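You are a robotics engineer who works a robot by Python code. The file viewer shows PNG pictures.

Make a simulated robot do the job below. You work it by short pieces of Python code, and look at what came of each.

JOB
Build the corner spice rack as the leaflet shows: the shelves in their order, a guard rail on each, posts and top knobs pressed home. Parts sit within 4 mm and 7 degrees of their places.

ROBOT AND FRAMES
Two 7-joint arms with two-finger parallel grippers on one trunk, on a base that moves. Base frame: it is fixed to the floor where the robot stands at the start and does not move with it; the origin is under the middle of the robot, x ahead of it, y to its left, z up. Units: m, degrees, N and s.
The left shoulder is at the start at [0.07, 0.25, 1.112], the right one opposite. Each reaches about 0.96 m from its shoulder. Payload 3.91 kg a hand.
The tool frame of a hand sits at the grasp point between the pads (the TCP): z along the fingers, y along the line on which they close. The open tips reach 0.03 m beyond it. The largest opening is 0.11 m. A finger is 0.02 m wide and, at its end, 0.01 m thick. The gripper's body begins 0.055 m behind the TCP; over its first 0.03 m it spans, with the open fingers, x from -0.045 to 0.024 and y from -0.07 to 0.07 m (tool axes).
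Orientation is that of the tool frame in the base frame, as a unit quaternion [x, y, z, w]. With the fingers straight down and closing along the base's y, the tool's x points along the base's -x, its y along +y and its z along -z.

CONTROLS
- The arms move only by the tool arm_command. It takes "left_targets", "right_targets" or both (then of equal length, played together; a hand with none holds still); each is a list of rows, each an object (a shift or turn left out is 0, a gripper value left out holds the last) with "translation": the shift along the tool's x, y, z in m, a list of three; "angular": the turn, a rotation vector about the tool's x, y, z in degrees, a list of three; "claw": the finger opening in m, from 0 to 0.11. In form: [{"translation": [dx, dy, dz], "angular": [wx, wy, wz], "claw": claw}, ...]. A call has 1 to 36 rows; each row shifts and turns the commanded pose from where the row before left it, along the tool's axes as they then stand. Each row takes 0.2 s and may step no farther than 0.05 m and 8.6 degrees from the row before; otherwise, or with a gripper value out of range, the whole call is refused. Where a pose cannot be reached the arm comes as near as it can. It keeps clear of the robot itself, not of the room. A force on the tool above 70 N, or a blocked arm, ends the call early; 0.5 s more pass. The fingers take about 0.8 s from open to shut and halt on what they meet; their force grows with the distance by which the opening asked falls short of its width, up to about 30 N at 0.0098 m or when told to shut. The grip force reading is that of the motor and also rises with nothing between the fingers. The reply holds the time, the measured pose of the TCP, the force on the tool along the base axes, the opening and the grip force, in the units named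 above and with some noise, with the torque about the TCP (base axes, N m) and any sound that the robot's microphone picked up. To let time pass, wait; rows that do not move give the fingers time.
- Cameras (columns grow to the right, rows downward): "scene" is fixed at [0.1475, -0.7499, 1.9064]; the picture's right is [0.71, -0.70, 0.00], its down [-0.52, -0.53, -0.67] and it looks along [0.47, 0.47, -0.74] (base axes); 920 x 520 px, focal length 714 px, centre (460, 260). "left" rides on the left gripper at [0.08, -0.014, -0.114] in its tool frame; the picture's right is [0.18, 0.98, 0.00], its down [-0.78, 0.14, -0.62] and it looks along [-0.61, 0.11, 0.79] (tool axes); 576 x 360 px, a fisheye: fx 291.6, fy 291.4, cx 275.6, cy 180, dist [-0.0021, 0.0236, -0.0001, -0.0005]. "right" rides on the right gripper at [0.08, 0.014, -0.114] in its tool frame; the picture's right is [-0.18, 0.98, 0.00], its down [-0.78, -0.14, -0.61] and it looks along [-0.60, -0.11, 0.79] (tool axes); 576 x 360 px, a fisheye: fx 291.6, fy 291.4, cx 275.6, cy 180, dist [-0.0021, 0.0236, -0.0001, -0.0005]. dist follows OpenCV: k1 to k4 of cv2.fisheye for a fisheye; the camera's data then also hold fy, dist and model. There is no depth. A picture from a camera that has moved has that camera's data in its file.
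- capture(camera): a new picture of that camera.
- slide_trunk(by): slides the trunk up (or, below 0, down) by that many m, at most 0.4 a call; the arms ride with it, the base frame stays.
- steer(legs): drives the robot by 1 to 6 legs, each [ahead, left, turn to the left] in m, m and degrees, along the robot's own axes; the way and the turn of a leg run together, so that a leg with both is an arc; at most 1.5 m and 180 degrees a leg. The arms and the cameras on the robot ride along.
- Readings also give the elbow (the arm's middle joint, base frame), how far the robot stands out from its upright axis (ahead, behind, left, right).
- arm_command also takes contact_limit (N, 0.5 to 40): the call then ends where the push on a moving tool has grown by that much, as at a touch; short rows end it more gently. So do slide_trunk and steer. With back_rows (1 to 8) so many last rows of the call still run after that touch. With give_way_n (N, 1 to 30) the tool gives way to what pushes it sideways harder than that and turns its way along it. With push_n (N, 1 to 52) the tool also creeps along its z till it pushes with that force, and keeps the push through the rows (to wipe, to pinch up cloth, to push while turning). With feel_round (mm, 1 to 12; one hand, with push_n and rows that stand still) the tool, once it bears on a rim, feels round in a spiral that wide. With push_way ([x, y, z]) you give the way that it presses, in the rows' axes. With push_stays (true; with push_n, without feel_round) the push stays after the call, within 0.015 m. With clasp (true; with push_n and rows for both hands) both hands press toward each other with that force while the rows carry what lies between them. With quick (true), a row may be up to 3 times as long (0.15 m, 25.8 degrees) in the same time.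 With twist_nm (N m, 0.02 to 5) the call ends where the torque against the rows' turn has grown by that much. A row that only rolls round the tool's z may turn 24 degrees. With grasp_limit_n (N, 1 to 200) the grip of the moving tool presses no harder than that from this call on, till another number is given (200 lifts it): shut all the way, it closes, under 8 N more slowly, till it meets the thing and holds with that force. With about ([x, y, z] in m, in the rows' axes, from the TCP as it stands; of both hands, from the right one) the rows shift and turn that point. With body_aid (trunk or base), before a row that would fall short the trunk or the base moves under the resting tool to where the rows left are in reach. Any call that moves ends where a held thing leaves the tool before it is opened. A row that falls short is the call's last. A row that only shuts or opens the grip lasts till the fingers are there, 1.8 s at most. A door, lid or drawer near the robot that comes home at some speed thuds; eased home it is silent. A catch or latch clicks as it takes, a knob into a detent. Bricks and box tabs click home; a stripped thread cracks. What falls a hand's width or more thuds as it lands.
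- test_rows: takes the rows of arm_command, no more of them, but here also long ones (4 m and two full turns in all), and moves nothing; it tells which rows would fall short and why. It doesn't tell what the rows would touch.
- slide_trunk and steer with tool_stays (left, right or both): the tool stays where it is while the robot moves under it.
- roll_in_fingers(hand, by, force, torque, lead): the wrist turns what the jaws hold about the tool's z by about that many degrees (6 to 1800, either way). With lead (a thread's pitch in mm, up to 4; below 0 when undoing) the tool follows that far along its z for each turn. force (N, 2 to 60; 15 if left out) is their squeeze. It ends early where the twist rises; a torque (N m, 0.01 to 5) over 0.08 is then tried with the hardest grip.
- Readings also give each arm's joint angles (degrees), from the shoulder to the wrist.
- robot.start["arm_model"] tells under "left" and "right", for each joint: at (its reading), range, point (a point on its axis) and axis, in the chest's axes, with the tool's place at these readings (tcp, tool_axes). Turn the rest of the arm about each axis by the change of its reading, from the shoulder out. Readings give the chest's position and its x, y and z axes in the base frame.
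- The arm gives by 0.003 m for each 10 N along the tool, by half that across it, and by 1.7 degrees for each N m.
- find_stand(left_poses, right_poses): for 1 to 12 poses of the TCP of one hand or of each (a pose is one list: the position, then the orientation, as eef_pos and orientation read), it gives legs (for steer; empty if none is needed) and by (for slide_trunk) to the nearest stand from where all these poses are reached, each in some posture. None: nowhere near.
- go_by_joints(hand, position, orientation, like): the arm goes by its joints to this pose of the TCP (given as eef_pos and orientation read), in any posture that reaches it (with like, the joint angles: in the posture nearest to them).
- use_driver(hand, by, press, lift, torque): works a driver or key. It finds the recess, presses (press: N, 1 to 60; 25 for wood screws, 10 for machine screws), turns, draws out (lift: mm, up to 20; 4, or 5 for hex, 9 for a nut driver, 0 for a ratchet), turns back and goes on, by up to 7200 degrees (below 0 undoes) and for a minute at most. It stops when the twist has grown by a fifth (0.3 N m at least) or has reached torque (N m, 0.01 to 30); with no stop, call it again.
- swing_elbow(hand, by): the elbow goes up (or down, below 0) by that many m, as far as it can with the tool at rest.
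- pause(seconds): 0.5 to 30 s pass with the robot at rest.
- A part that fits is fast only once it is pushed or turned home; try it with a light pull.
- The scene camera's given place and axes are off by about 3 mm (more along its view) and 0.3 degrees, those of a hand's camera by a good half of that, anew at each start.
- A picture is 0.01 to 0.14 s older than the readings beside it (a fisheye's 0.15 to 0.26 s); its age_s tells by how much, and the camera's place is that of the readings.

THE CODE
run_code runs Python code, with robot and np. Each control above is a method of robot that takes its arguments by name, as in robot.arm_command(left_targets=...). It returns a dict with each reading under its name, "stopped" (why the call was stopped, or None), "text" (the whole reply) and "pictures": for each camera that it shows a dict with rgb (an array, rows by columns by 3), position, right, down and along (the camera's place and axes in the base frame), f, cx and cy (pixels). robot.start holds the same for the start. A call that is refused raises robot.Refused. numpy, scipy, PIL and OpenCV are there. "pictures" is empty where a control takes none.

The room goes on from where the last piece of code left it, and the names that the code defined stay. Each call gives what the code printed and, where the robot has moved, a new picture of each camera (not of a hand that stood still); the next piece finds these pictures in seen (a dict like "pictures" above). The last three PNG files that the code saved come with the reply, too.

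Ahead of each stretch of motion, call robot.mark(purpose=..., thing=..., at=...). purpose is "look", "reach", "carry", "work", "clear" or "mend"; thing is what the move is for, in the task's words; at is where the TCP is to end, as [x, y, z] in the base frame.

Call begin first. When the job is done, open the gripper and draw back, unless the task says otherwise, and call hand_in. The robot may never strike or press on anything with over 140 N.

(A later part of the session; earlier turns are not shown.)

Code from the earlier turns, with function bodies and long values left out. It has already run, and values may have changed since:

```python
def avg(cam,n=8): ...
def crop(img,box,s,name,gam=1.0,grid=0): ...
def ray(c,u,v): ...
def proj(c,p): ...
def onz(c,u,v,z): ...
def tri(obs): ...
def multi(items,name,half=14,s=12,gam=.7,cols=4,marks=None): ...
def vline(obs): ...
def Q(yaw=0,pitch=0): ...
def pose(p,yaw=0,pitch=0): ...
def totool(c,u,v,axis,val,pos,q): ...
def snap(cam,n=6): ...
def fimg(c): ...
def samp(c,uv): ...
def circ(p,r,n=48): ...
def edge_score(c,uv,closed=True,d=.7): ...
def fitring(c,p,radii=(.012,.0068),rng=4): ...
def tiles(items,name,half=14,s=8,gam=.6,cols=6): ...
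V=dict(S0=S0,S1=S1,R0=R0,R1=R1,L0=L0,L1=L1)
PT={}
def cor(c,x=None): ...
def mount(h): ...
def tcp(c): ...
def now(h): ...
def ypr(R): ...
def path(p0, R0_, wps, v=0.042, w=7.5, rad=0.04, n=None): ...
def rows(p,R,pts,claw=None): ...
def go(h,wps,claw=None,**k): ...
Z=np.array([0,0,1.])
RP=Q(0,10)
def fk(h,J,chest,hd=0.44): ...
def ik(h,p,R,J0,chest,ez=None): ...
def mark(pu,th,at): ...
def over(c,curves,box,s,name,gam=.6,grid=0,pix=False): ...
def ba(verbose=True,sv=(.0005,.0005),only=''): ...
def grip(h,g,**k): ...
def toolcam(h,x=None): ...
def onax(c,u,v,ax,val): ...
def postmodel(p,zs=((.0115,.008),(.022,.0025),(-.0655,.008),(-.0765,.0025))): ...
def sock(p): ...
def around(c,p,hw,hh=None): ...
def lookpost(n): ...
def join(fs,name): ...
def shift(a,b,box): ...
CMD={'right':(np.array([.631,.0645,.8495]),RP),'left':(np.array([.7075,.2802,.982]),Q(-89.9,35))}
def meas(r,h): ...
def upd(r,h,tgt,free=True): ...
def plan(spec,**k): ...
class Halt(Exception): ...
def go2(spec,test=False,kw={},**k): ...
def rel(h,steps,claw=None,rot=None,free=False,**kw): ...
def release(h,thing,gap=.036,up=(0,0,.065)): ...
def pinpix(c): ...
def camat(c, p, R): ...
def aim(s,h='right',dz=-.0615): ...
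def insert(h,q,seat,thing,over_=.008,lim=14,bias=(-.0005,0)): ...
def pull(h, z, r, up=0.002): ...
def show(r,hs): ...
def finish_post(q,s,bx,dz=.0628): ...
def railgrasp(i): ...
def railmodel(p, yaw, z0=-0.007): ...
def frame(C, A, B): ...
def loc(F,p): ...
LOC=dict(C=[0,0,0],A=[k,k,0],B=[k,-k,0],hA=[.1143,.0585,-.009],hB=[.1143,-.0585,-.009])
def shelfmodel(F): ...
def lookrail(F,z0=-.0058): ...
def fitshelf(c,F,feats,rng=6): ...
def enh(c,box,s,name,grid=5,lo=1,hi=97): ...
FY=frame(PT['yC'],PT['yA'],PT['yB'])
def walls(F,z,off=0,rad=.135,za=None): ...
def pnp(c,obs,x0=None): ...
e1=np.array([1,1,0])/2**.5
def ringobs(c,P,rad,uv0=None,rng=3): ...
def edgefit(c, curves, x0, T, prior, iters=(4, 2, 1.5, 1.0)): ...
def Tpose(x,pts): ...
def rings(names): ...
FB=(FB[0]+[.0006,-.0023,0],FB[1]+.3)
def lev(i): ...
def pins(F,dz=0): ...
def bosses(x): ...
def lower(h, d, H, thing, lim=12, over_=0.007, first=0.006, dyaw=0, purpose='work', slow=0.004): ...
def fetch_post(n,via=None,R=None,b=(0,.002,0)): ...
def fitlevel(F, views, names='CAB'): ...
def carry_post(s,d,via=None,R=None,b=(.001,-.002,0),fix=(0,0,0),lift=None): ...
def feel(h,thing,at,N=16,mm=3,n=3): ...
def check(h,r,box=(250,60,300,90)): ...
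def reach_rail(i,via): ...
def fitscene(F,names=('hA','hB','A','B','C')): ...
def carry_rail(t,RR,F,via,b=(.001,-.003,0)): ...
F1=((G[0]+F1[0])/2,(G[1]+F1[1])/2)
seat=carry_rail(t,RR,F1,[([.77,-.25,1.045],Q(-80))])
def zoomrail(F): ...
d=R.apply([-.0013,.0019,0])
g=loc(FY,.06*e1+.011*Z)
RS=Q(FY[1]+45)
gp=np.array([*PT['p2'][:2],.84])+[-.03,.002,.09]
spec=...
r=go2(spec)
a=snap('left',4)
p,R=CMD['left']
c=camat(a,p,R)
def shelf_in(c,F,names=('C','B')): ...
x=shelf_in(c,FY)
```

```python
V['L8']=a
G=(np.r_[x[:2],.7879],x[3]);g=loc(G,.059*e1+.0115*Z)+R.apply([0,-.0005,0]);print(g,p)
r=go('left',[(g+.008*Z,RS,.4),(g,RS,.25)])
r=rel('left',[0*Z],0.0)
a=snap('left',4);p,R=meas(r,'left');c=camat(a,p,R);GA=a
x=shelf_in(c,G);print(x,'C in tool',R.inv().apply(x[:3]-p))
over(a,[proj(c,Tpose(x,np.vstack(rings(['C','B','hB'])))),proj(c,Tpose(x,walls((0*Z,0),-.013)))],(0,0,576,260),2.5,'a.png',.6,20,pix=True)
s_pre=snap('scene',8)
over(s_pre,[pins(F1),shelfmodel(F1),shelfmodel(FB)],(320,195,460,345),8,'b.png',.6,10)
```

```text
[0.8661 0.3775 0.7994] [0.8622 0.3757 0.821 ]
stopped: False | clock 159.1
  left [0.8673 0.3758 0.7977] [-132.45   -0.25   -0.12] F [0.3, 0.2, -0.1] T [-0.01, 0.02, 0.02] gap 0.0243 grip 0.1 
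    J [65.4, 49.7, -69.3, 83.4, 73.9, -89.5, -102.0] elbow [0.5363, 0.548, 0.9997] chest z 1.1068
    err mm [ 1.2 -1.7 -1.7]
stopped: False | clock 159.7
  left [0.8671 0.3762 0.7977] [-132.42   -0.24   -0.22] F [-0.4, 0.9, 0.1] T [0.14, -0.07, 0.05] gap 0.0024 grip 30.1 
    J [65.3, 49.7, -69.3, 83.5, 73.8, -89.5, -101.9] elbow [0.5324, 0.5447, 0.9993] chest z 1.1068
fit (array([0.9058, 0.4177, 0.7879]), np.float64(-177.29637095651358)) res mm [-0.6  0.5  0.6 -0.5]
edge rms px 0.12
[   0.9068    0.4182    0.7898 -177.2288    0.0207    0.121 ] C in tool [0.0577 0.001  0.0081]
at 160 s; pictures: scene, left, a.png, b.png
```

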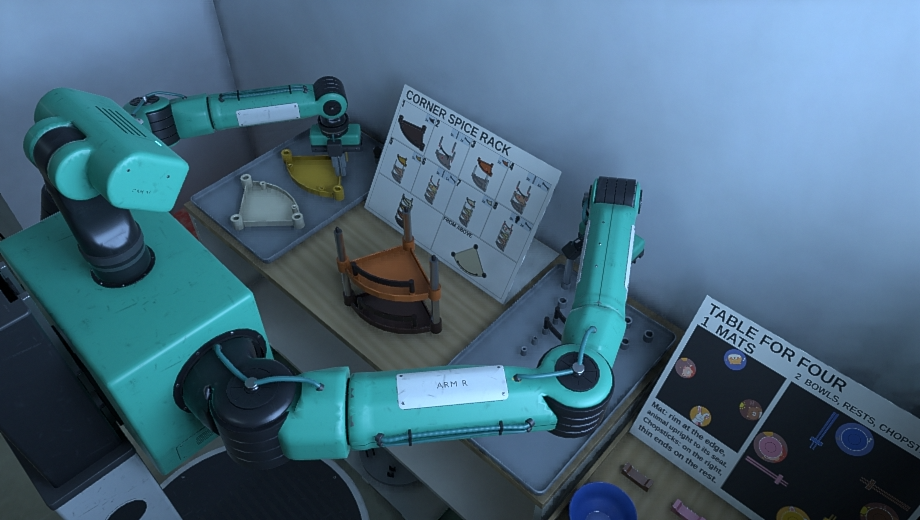

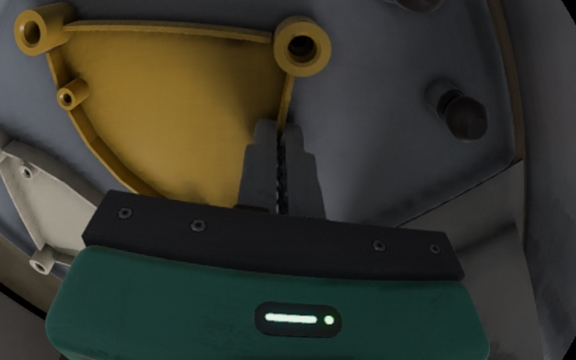

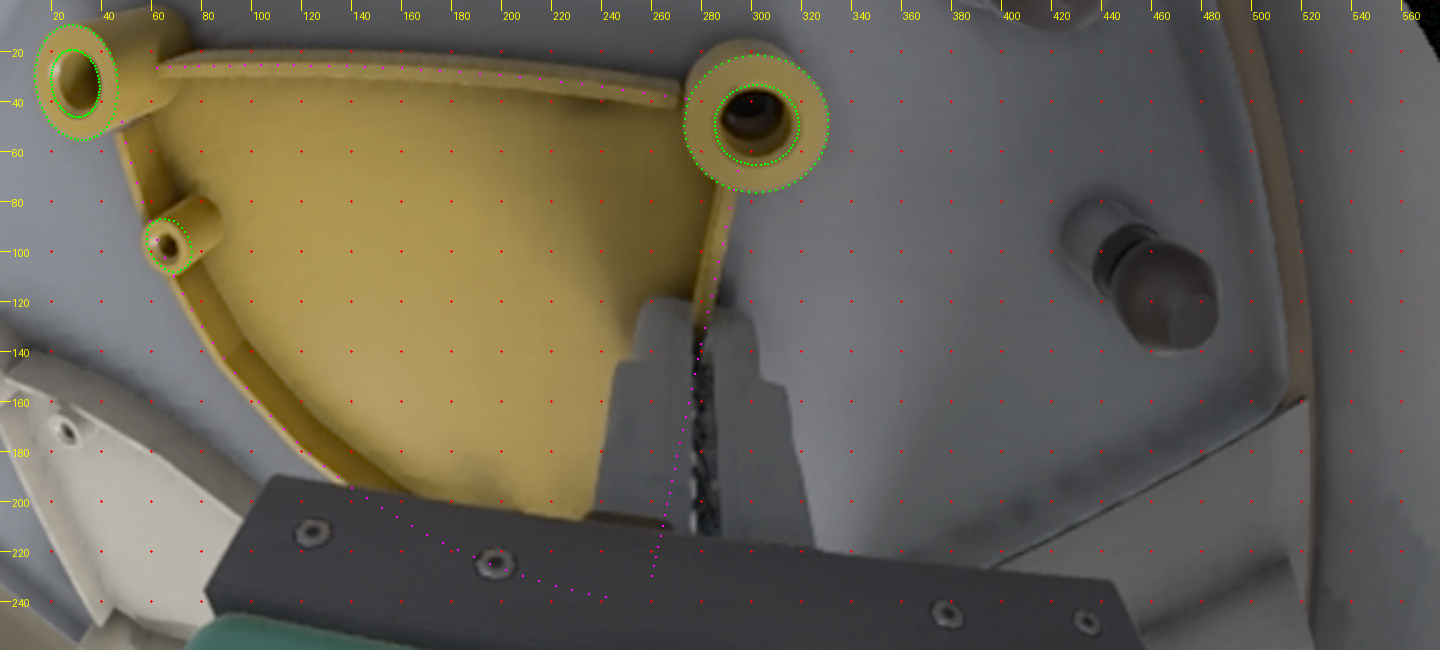

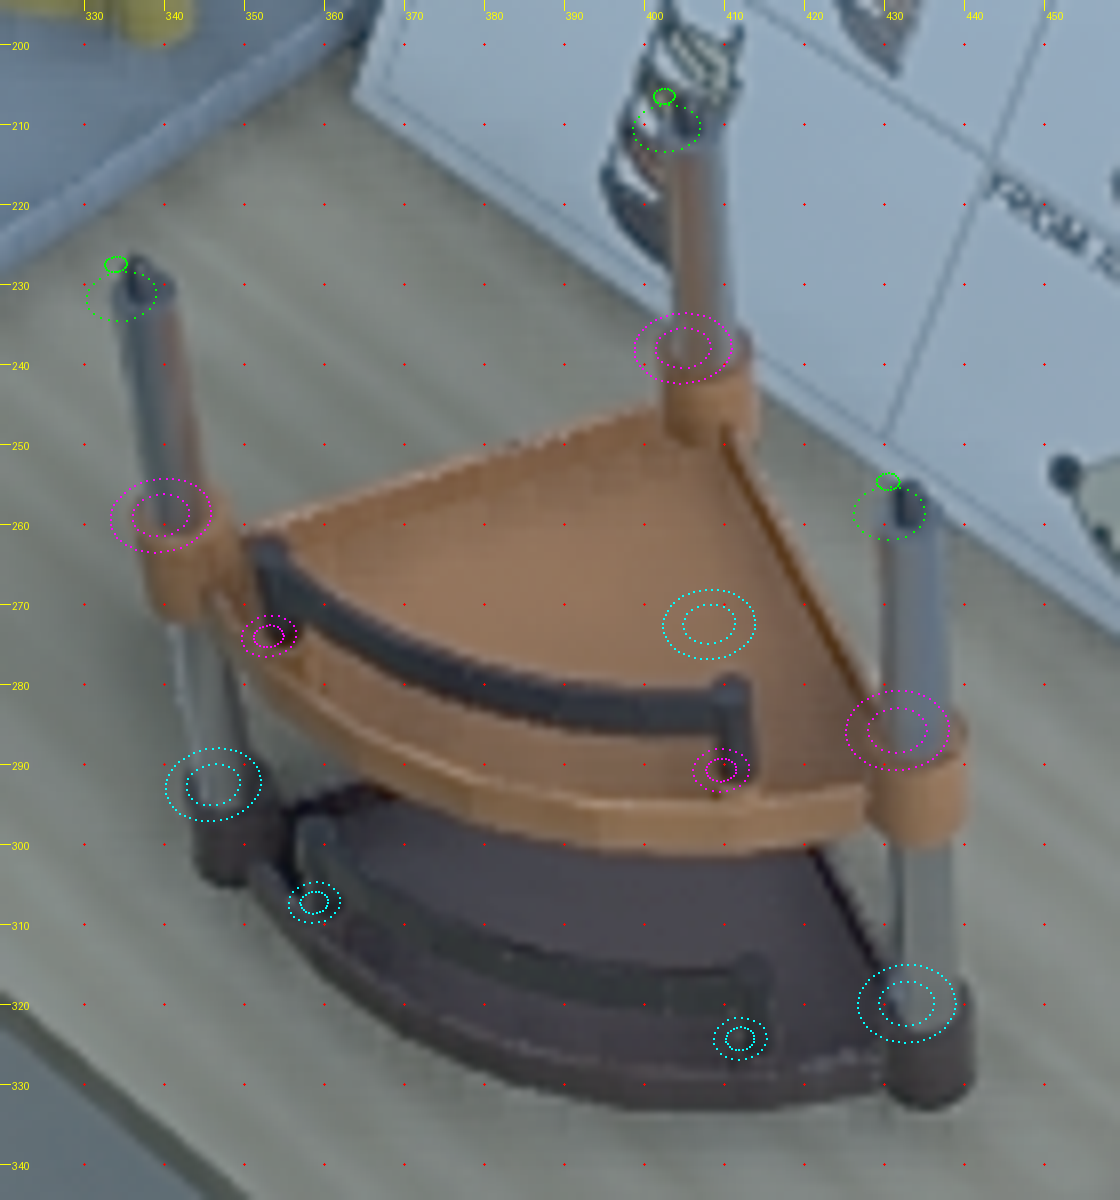

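```python
def pinframe(s,z,C,A,B):
    c=cor(s);P=[onz(c,*uv,z+.081)-.081*Z for uv in(C,A,B)];F=frame(*P);print(F,'res',np.round((loc(F,[LOC[n] for n in'CAB'])-P)[:,:2].ravel()*1e3,1));return F
F1=pinframe(s_pre,.8885,(405.8,208.7),(433.1,257.3),(336.6,229))
PITCH=.104
F2=(F1[0]+PITCH*Z,F1[1]);RT=Q(F2[1]+45);seat=loc(F2,.0577*e1+.009*Z);tg=seat+.024*Z;print(seat)
mark('carry','yellow shelf',seat)
p,R=CMD['left']
r=go('left',[(p+.02*Z,R,.4),(p+[-.015,0,.08],R),([.77,.27,1.03],Q(-120)),([.745,.12,1.055],RT),(tg+[0,.005,.025],RT,.8),(tg+[0,.002,0],RT,.4)])
def lookshelf(Fl,Fn):
    a=snap('left',4);s=snap('scene',6);p,R=CMD['left'];c=camat(a,p,R)
    x=edgefit(c,rings(['C','B']),np.r_[p+R.apply([.0577,.001,.0081]),Fn[1],0,0],Tpose,np.array([.005,.005,.004,2,1,1]));print(x,'C in tool',R.inv().apply(x[:3]-p),'target',Fn)
    over(s,[bosses(x),pins(Fl)],around(s,loc(Fn,[.06,0,-.02]),70,50),9,'c.png',.6,10)
    over(a,[proj(c,bosses(x)),proj(c,pins(Fl)),proj(c,shelfmodel(Fl))],(0,0,360,240),3.5,'a.png',.6,20,pix=True);return a,s,x
a,s,x=lookshelf(F1,F2)
```

```text
(array([0.762 , 0.0107, 0.8885]), np.float64(-155.86512252983636)) res [-0.3  0.1 -0.3  0.6  0.5 -0.7]
[ 0.7414 -0.0432  1.0015]
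stopped: False | clock 164.6
  left [ 0.7413 -0.0385  1.0271] [-111.21    0.09   -0.09] F [-0.9, 0.1, -1.6] T [-0.02, -0.09, 0.0] gap 0.0023 grip 30.1 
    J [98.4, 12.8, -83.4, 95.7, 98.9, -97.5, -27.7] elbow [0.6764, 0.3214, 1.1693] chest z 1.1078
    err mm [-0.2  2.7  1.6]
edge rms px 0.28
[   0.763     0.013     1.0167 -156.1625   -0.0486   -0.3872] C in tool [0.0571 0.0013 0.0096] target (array([0.762 , 0.0107, 0.9925]), np.float64(-155.86512252983636))
at 165 s; pictures: scene, left, c.png, a.png
```

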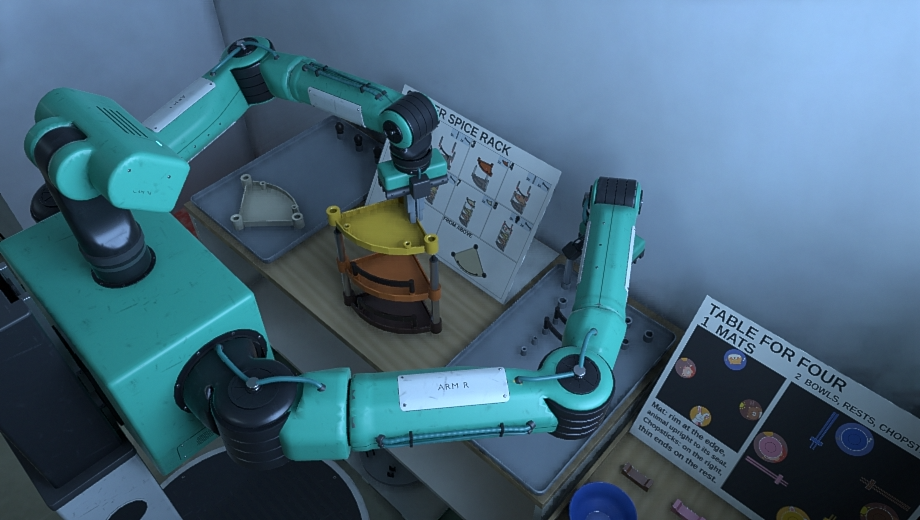

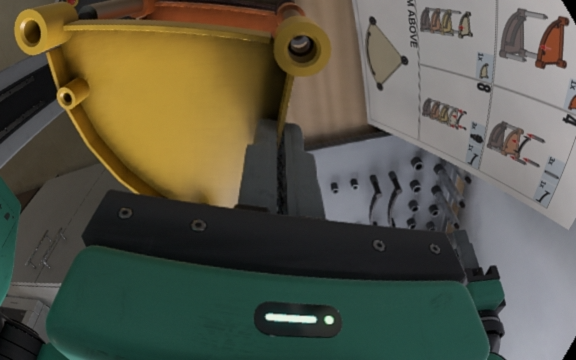

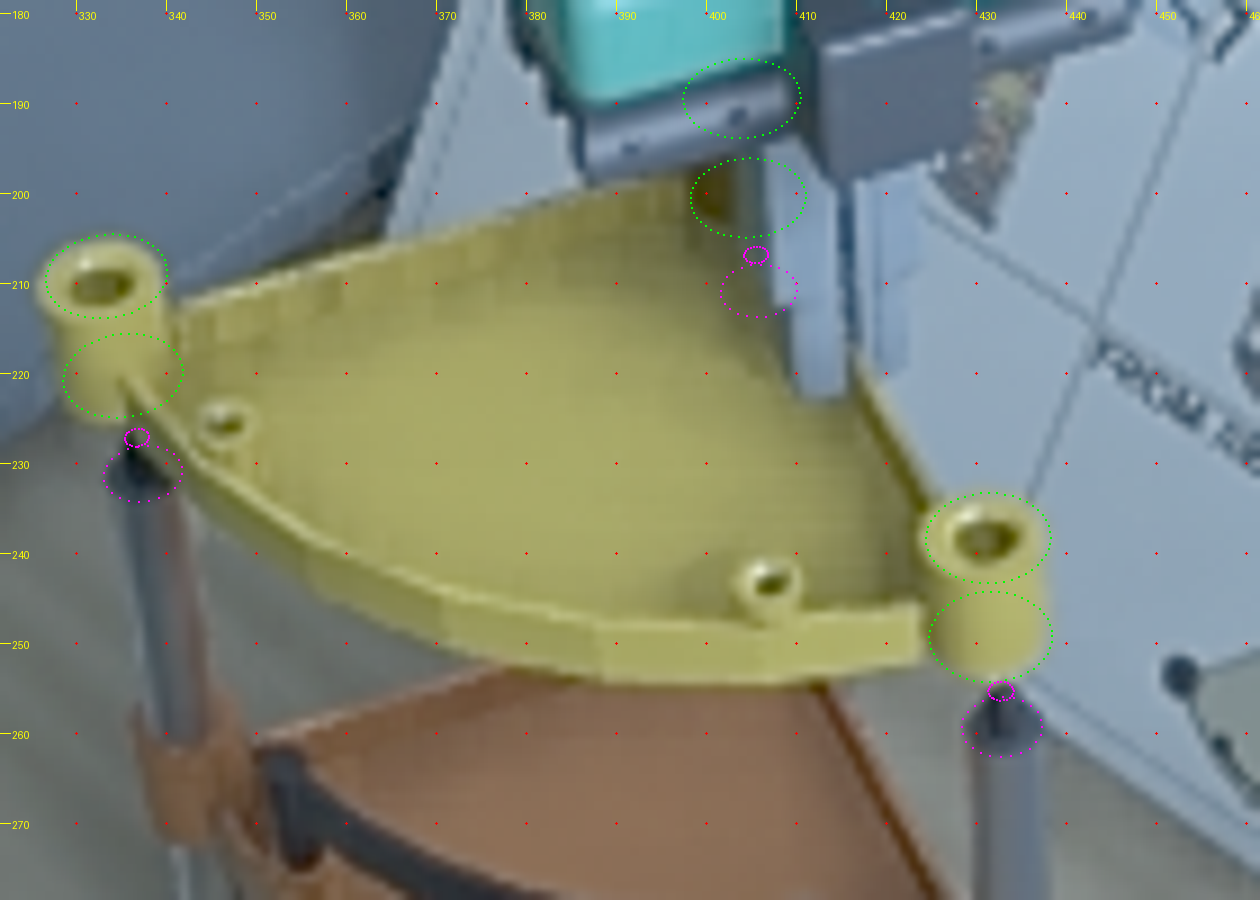

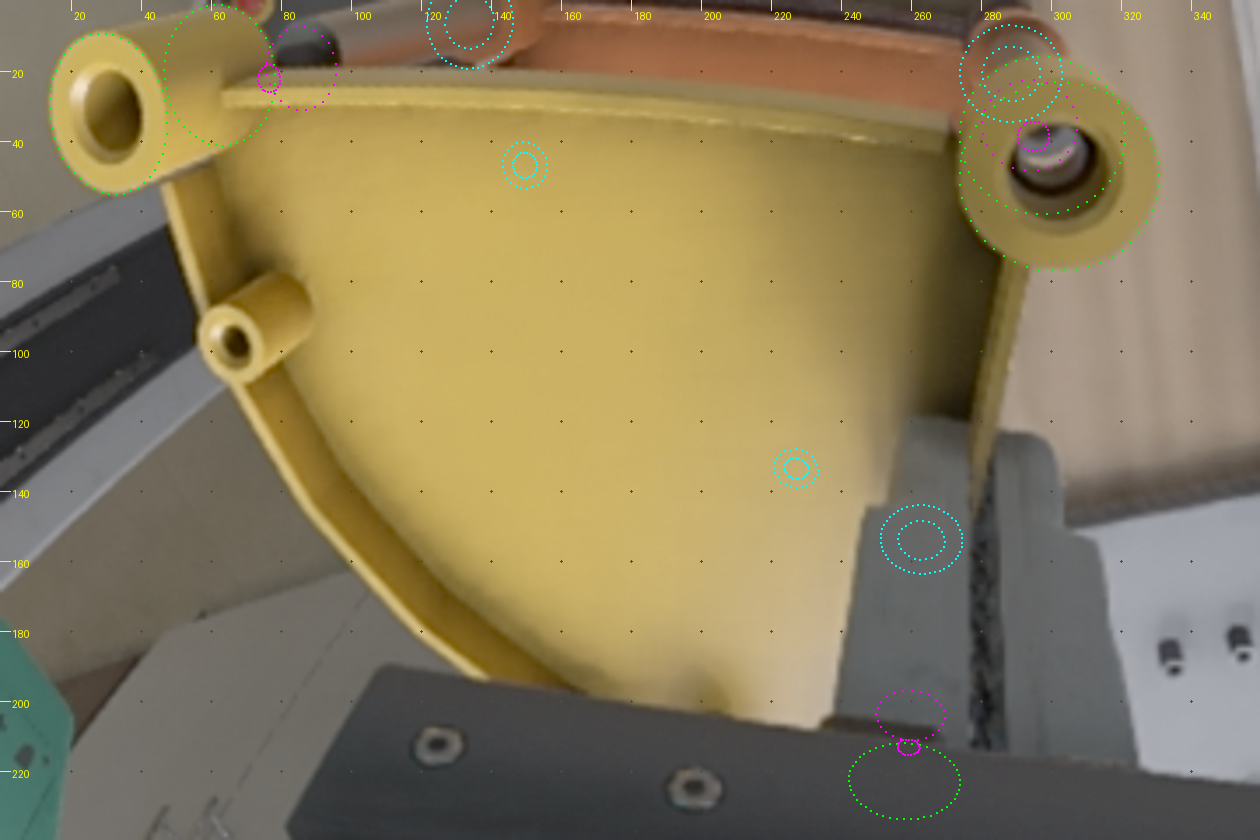

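```python
r,z=lower('left',(-.0002,-.0024),.0245,'yellow shelf',purpose='carry',dyaw=.2,lim=10)
a=snap('left',4);s=snap('scene',6)
enh(s,around(s,loc(F2,[.06,0,-.02]),70,50),9,'c.png',10)
```

```text
stopped: True | clock 167.7
  > stopped in row 12 (left hand): the force on the tool changed by as much as was asked; the commanded pose now lies on the row's line, as far along as the tool got
  left [ 0.7416 -0.043   1.0002] [-110.82   -0.49    0.03] F [0.4, 2.0, 0.0] T [0.04, -0.09, -0.04] gap 0.0023 grip 30.0 
    J [96.4, 12.3, -84.8, 96.1, 96.5, -96.2, -26.9] elbow [0.6789, 0.3195, 1.1542] chest z 1.1077
   above seat mm -1.5
at 168 s; pictures: scene, left, c.png
```

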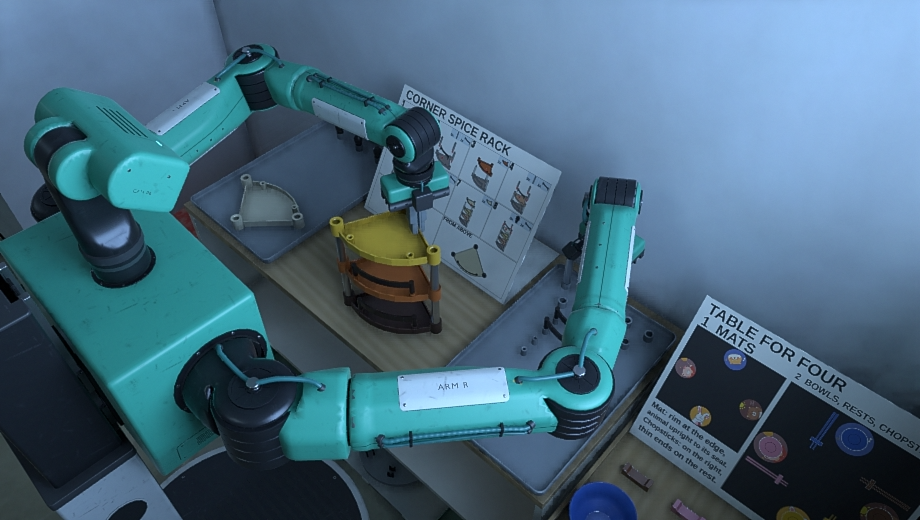

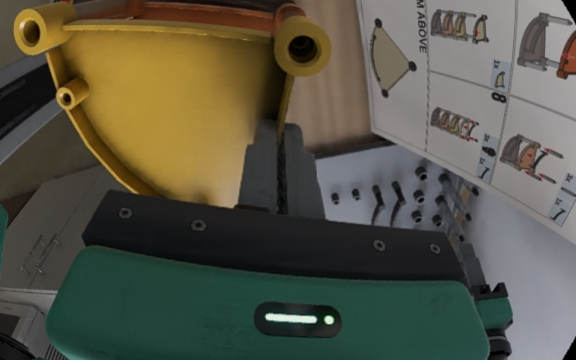

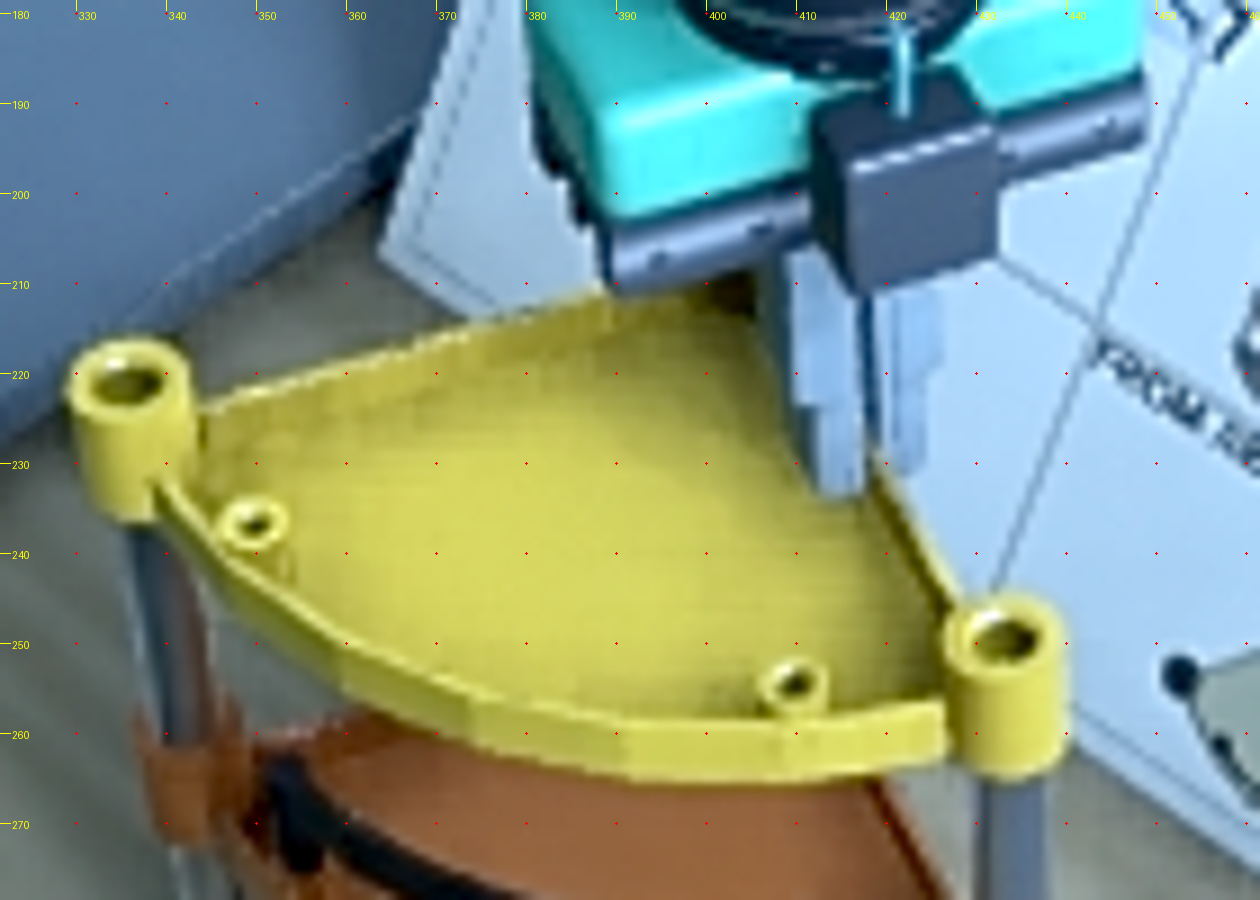

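```python
r=release('left','yellow shelf',gap=.024,up=(0,0,.05))
CMD['right']=meas(r,'right');print(CMD['right'][0])
a=snap('right',3);c=camat(a,*CMD['right'])
print([onz(c,*uv,.8575) for uv in[(274.3,129),(344.5,116),(410.5,106)]],PT['p2'],PT['p1'],PT['p0'])
g=np.array([*PT['p2'][:2],.840]);mark('reach','post',g)
r=go2({'left':([([.735,.08,1.09],Q(-103,13)),([.72,.28,1.11],Q(-92,35))],.11),'right':([(g+[-.003,0,.055],RP),(g,RP,.6)],None)})
d=pinpix(snap('right',2));print(d)
G=fitlevel(F2,[snap('scene',3),snap('left',3)]);print(G,F2)
```

```text
stopped: False | clock 169.4
  left [ 0.7394 -0.0431  1.0515] [-110.85    0.12    0.08] F [0.5, -0.2, 1.0] T [-0.04, -0.03, 0.0] gap 0.0241 grip 0.0 
    J [99.6, 12.0, -81.2, 94.5, 100.1, -99.7, -27.2] elbow [0.6751, 0.3181, 1.1766] chest z 1.1078
[ 0.965  -0.3227  0.9226]
[array([ 0.9911, -0.3277,  0.8575]), array([ 0.9886, -0.2769,  0.8575]), array([ 0.9866, -0.2264,  0.8575])] [ 0.9904 -0.3276  0.8575] [ 0.9875 -0.2775  0.8575] [ 0.9841 -0.2272  0.8575]
stopped: False | clock 172.6
  left [0.7215 0.2802 1.1073] [-92.03  35.3   -0.02] F [-0.1, 0.2, 0.6] T [0.01, 0.02, -0.01] gap 0.1095 grip 0.1 
    J [88.5, 65.2, -62.7, 108.4, 123.1, -89.2, -42.3] elbow [0.4654, 0.609, 1.1081] chest z 1.1029
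  right [ 0.9903 -0.3257  0.8413] [ 0.03 10.07  0.18] F [0.0, -0.1, -0.7] T [0.01, -0.02, -0.05] gap 0.036 grip 0.1 
    J [81.7, 38.0, -85.7, 64.6, -100.1, 77.2, -152.4] elbow [0.6157, -0.479, 1.0562] chest z 1.1029
    err mm [ 1.5  0.2 -2.7]
    err mm [-0.2  2.   1.3]
(1, -2, 0.88)
{'C': (array([0.7635, 0.0099, 0.9905]), [array([ 0.2, -0.2]), array([-0.2, -0.2])]), 'A': (array([ 0.7169, -0.1145,  0.9878]), [array([ 0.2, -0.2]), array([-0.2, -0.1])]), 'B': (array([0.6368, 0.0581, 0.9907]), [array([ 0.2, -0.1]), array([-0.3, -0.1])])}
(array([0.7636, 0.011 , 0.9897]), np.float64(-155.40369718284768)) (array([0.762 , 0.0107, 0.9925]), np.float64(-155.86512252983636))
at 173 s; pictures: scene, right, left, c.png
```

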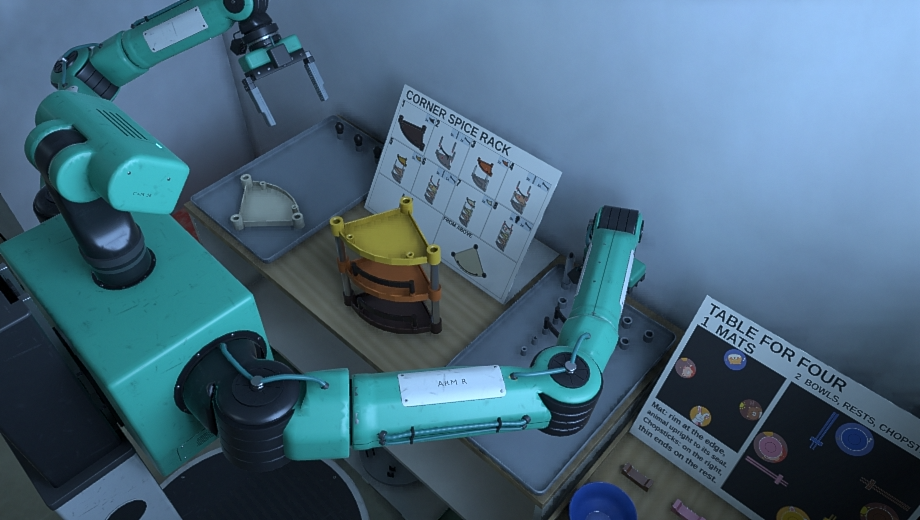

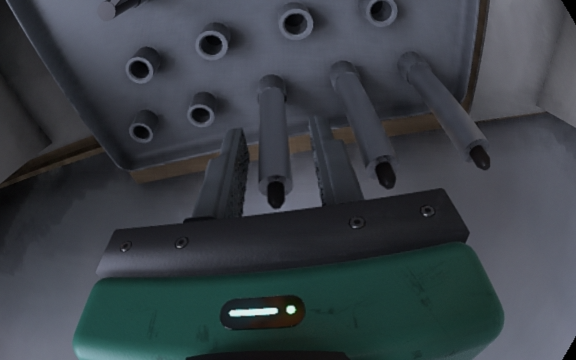

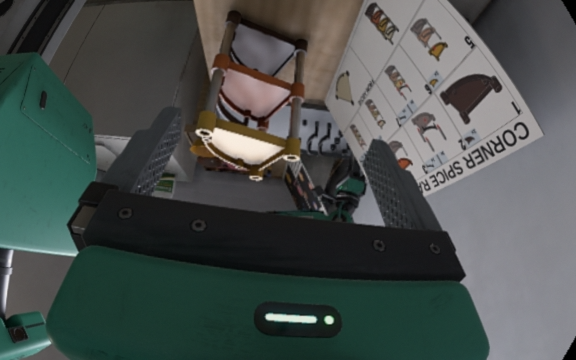

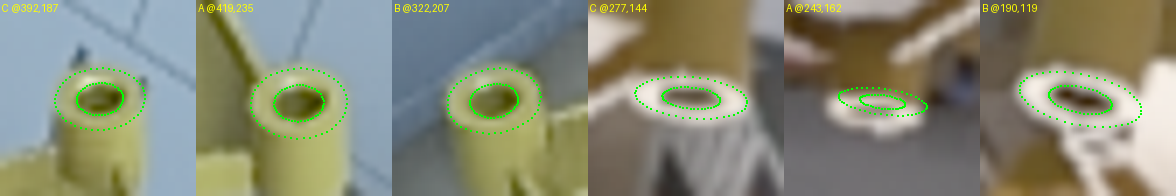

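```python
F2=(np.array([.7632,.0101,.9915]),-155.8)
sk=loc(F2,LOC['B']);q=carry_post(sk,(2,-2),b=(0,-.003,0),via=[([.85,-.24,1.10],RP)])
```

```text
stopped: False | clock 173.3
  right [ 0.9905 -0.327   0.8402] [0.04 9.99 0.18] F [0.3, -0.4, -0.1] T [0.0, -0.01, 0.04] gap 0.0148 grip 29.9 
    J [81.6, 38.0, -85.8, 64.6, -100.1, 77.2, -152.4] elbow [0.6157, -0.479, 1.0562] chest z 1.1029
stopped: False | clock 178.6
  right [0.6366 0.056  1.0773] [ 0.1   9.72 -0.31] F [0.1, -0.8, 0.0] T [0.01, 0.02, 0.0] gap 0.0147 grip 29.8 
    J [108.1, 11.8, -82.0, 112.4, -78.9, 96.1, -77.9] elbow [0.6646, -0.3094, 1.234] chest z 1.1097
    err mm [-0.4  0.9 -2.2]
socket seen at [0.6371 0.0552 0.9915] offset mm [ 0.4 -0.3]
at 179 s; pictures: scene, right, a.png
```

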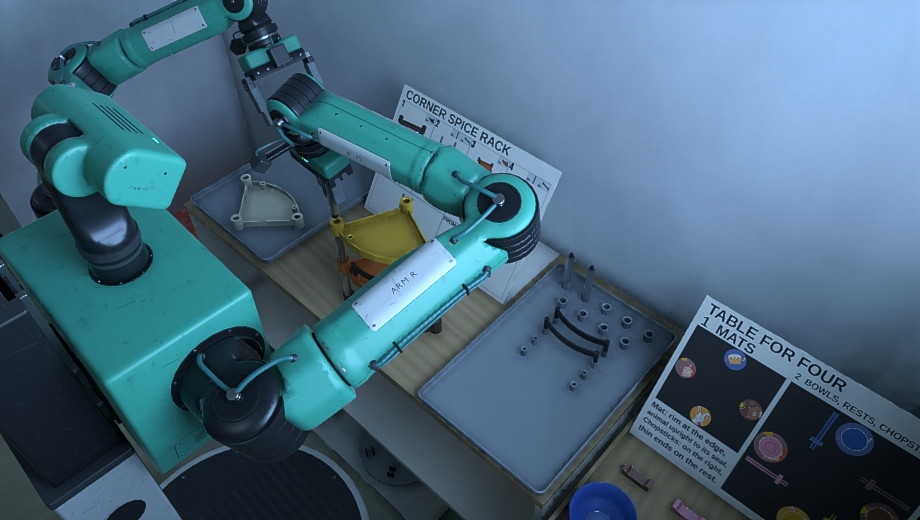

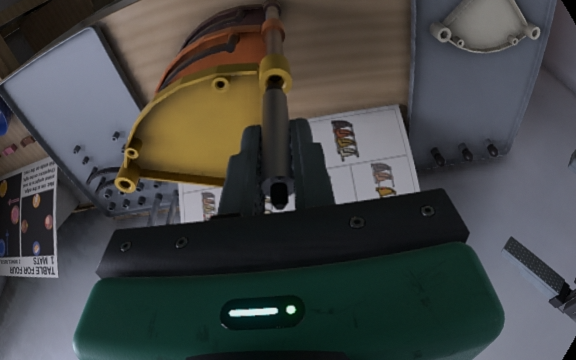

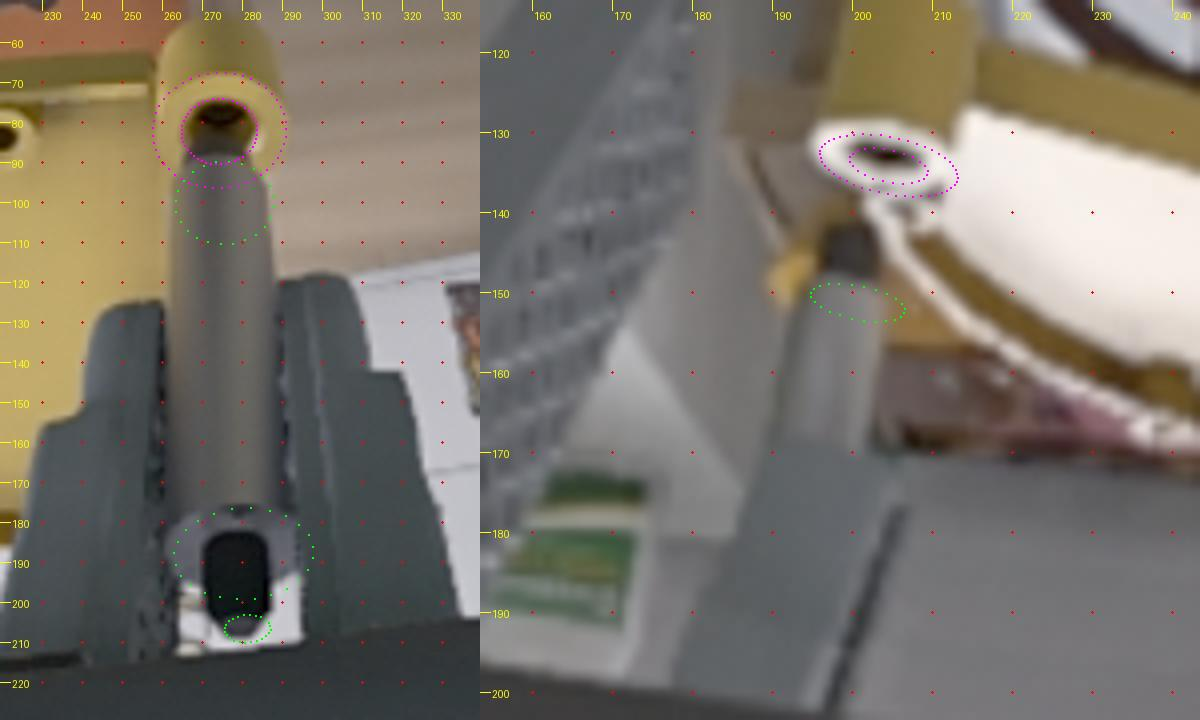

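```python
sh=finish_post(q,sk,.0011,dz=.063)
assert np.abs(sh[0]).max()<.7
release('right','post',up=(.02,0,.065))
def fetch_post(n,via,R=None,b=(0,.001,0)):
    R=R or RP;g=np.array([*PT[n][:2],.840]);mark('reach','post',g);g=g+b
    r=go('right',via+[(g+[-.004,0,.075],R),(g,R,.6)],.036)
    c=snap('right',3);d=pinpix(c);print('pin offset px',d);V['last']=c
    if not(abs(d[0]-5.6)<12 and abs(d[1])<9 and d[2]>.75): raise Halt('pin')
    return d
d=fetch_post('p1',via=[([.85,-.25,1.09],RP)])
Vp1=V['last'];Pp1=CMD['right']
sk=loc(F2,LOC['C']);q=carry_post(sk,d,b=(0,-.003,0),via=[([.86,-.24,1.09],RP)])
```

```text
stopped: True | clock 181.3
  > heard: snap
  > stopped in row 10 (right hand): the force on the tool changed by as much as was asked; the commanded pose now lies on the row's line, as far along as the tool got
  right [0.6379 0.057  1.0534] [-0.05  9.88  0.08] F [0.1, 1.1, 0.4] T [0.01, -0.02, -0.01] gap 0.0147 grip 30.3 
    J [106.0, 11.9, -83.7, 113.8, -81.6, 94.4, -77.0] elbow [0.6658, -0.3075, 1.2214] chest z 1.1095
   above seat mm -1.1
stopped: False | clock 181.9
  right [0.6381 0.0557 1.0561] [-0.03  9.67  0.49] F [0.1, 1.5, -1.9] T [0.16, 0.1, 0.03] gap 0.0147 grip 30.0 
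    J [106.0, 12.3, -83.3, 113.8, -81.4, 94.4, -77.3] elbow [0.6682, -0.3119, 1.2229] chest z 1.1096
socket moved in hand picture (array([ 0.07, -0.1 ]), 0.995)
stopped: False | clock 183.6
  right [0.6594 0.0558 1.1214] [0.04 9.96 0.01] F [0.3, 0.1, 1.1] T [0.01, -0.01, 0.01] gap 0.036 grip 0.2 
    J [110.3, 12.1, -79.1, 106.8, -76.5, 99.3, -82.8] elbow [0.6613, -0.3094, 1.2537] chest z 1.1097
stopped: False | clock 187.9
  right [ 0.9888 -0.2785  0.8408] [ 0.04 10.1  -0.14] F [0.3, 1.1, -0.5] T [-0.01, 0.01, -0.02] gap 0.036 grip 0.1 
    J [83.1, 34.7, -90.0, 66.2, -99.3, 75.5, -146.9] elbow [0.6284, -0.4586, 1.072] chest z 1.1112
    err mm [ 1.2 -2.1  0.8]
pin offset px (8, -2, 0.84)
stopped: False | clock 188.4
  right [ 0.9894 -0.2777  0.8402] [ 0.17 10.06 -0.12] F [-0.6, 1.8, -0.5] T [0.12, 0.01, 0.0] gap 0.015 grip 30.4 
    J [83.1, 34.6, -90.0, 66.0, -99.2, 75.5, -147.0] elbow [0.6258, -0.4546, 1.068] chest z 1.1112
stopped: False | clock 192.4
  right [0.763  0.0079 1.0779] [ 0.13 10.   -0.24] F [-0.6, 0.2, 0.4] T [0.02, -0.01, -0.03] gap 0.0149 grip 30.0 
    J [103.7, 18.5, -83.0, 99.5, -85.4, 97.6, -98.1] elbow [0.6634, -0.3554, 1.2041] chest z 1.1112
    err mm [-0.2  0.8 -1.6]
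socket seen at [0.762  0.0101 0.9915] offset mm [-1.1  2.6]
at 192 s; pictures: scene, right, b.png, a.png
```

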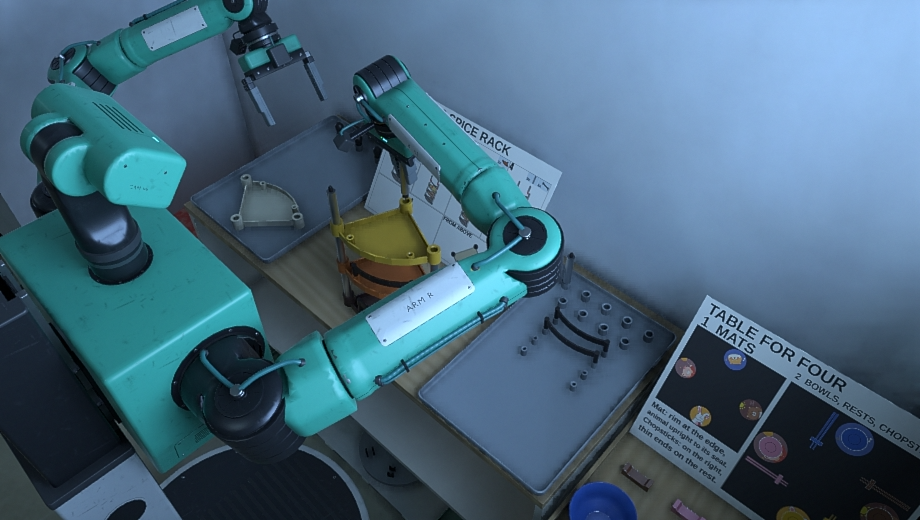

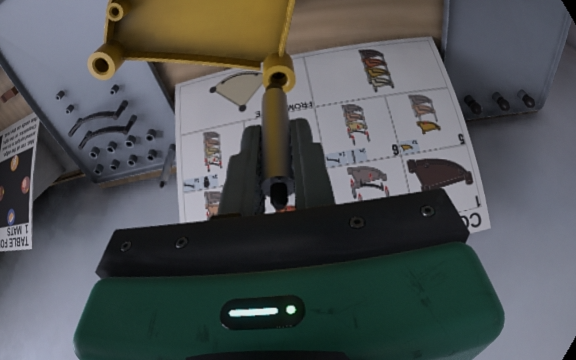

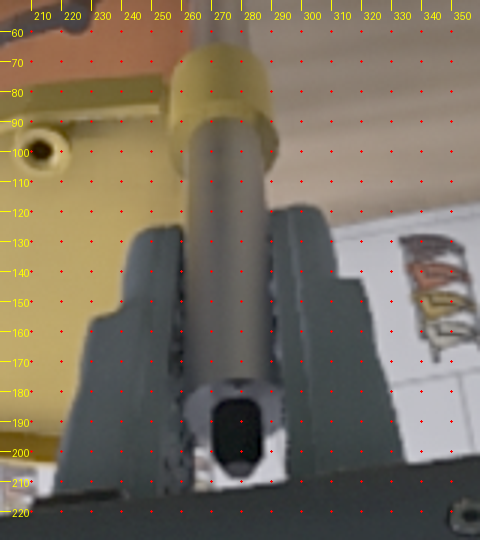

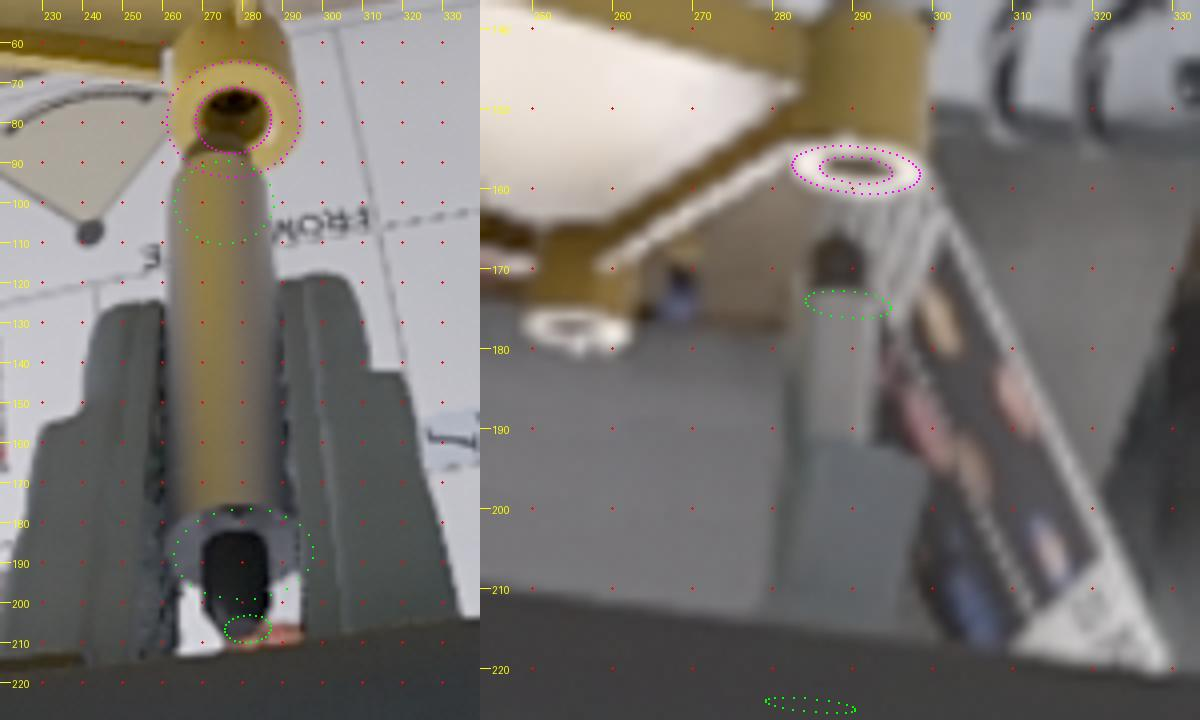

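```python
sh=finish_post(q,sk,.0017,dz=.063)
assert np.abs(sh[0]).max()<.7
release('right','post',up=(.01,0,.065))
tc=toolcam('right')
for n,u,v in[('railTR',444,188),('railBR',470,233),('railTL',115,230),('railBL',96,273),('greenR',504,316)]: print(n,onax(tc,u,v,0,.024),onax(tc,u,v,2,-.055))
c=camat(Vp1,*Pp1);edge=np.linspace(PT['lBR'],PT['lTR'],60)
over(Vp1,[proj(c,edge),proj(c,circ(PT['p0'],.004))],(0,0,576,360),2.5,'a.png',.6,0,pix=True)
```

```text
stopped: True | clock 195.4
  > heard: snap
  > stopped in row 11 (right hand): the force on the tool changed by as much as was asked; the commanded pose now lies on the row's line, as far along as the tool got
  right [0.7644 0.0108 1.0534] [ 0.07 10.08 -0.13] F [0.9, 0.2, 0.3] T [0.02, -0.03, 0.01] gap 0.0149 grip 30.1 
    J [101.7, 18.4, -84.2, 100.4, -87.5, 96.0, -97.4] elbow [0.669, -0.3484, 1.1926] chest z 1.111
   above seat mm -1.1
stopped: False | clock 196.1
  right [0.7631 0.0094 1.0549] [ 0.06 10.28 -0.16] F [0.8, 0.4, -1.8] T [0.05, -0.19, -0.01] gap 0.0149 grip 30.3 
    J [101.8, 18.5, -84.2, 100.8, -87.6, 96.0, -97.1] elbow [0.6654, -0.3535, 1.191] chest z 1.1111
socket moved in hand picture (array([-0.04,  0.02]), 0.996)
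stopped: False | clock 197.8
  right [0.7729 0.009  1.1215] [ 0.12 10.27 -0.19] F [-0.5, 0.6, 0.5] T [0.02, 0.0, 0.0] gap 0.036 grip 0.0 
    J [106.6, 17.2, -80.7, 94.9, -83.1, 100.7, -100.8] elbow [0.6605, -0.3454, 1.2277] chest z 1.1112
railTR [ 0.024   0.0538 -0.0564] [ 0.0227  0.0548 -0.055 ]
railBR [ 0.024   0.0535 -0.0747] [-0.0034  0.0728 -0.055 ]
railTL [ 0.024  -0.054  -0.0563] [ 0.0228 -0.0554 -0.055 ]
railBL [ 0.024  -0.0535 -0.0747] [-0.0033 -0.0848 -0.055 ]
greenR [ 0.024   0.0515 -0.0988] [-0.1201  0.1479 -0.055 ]
at 198 s; pictures: scene, right, b.png, a.png
```

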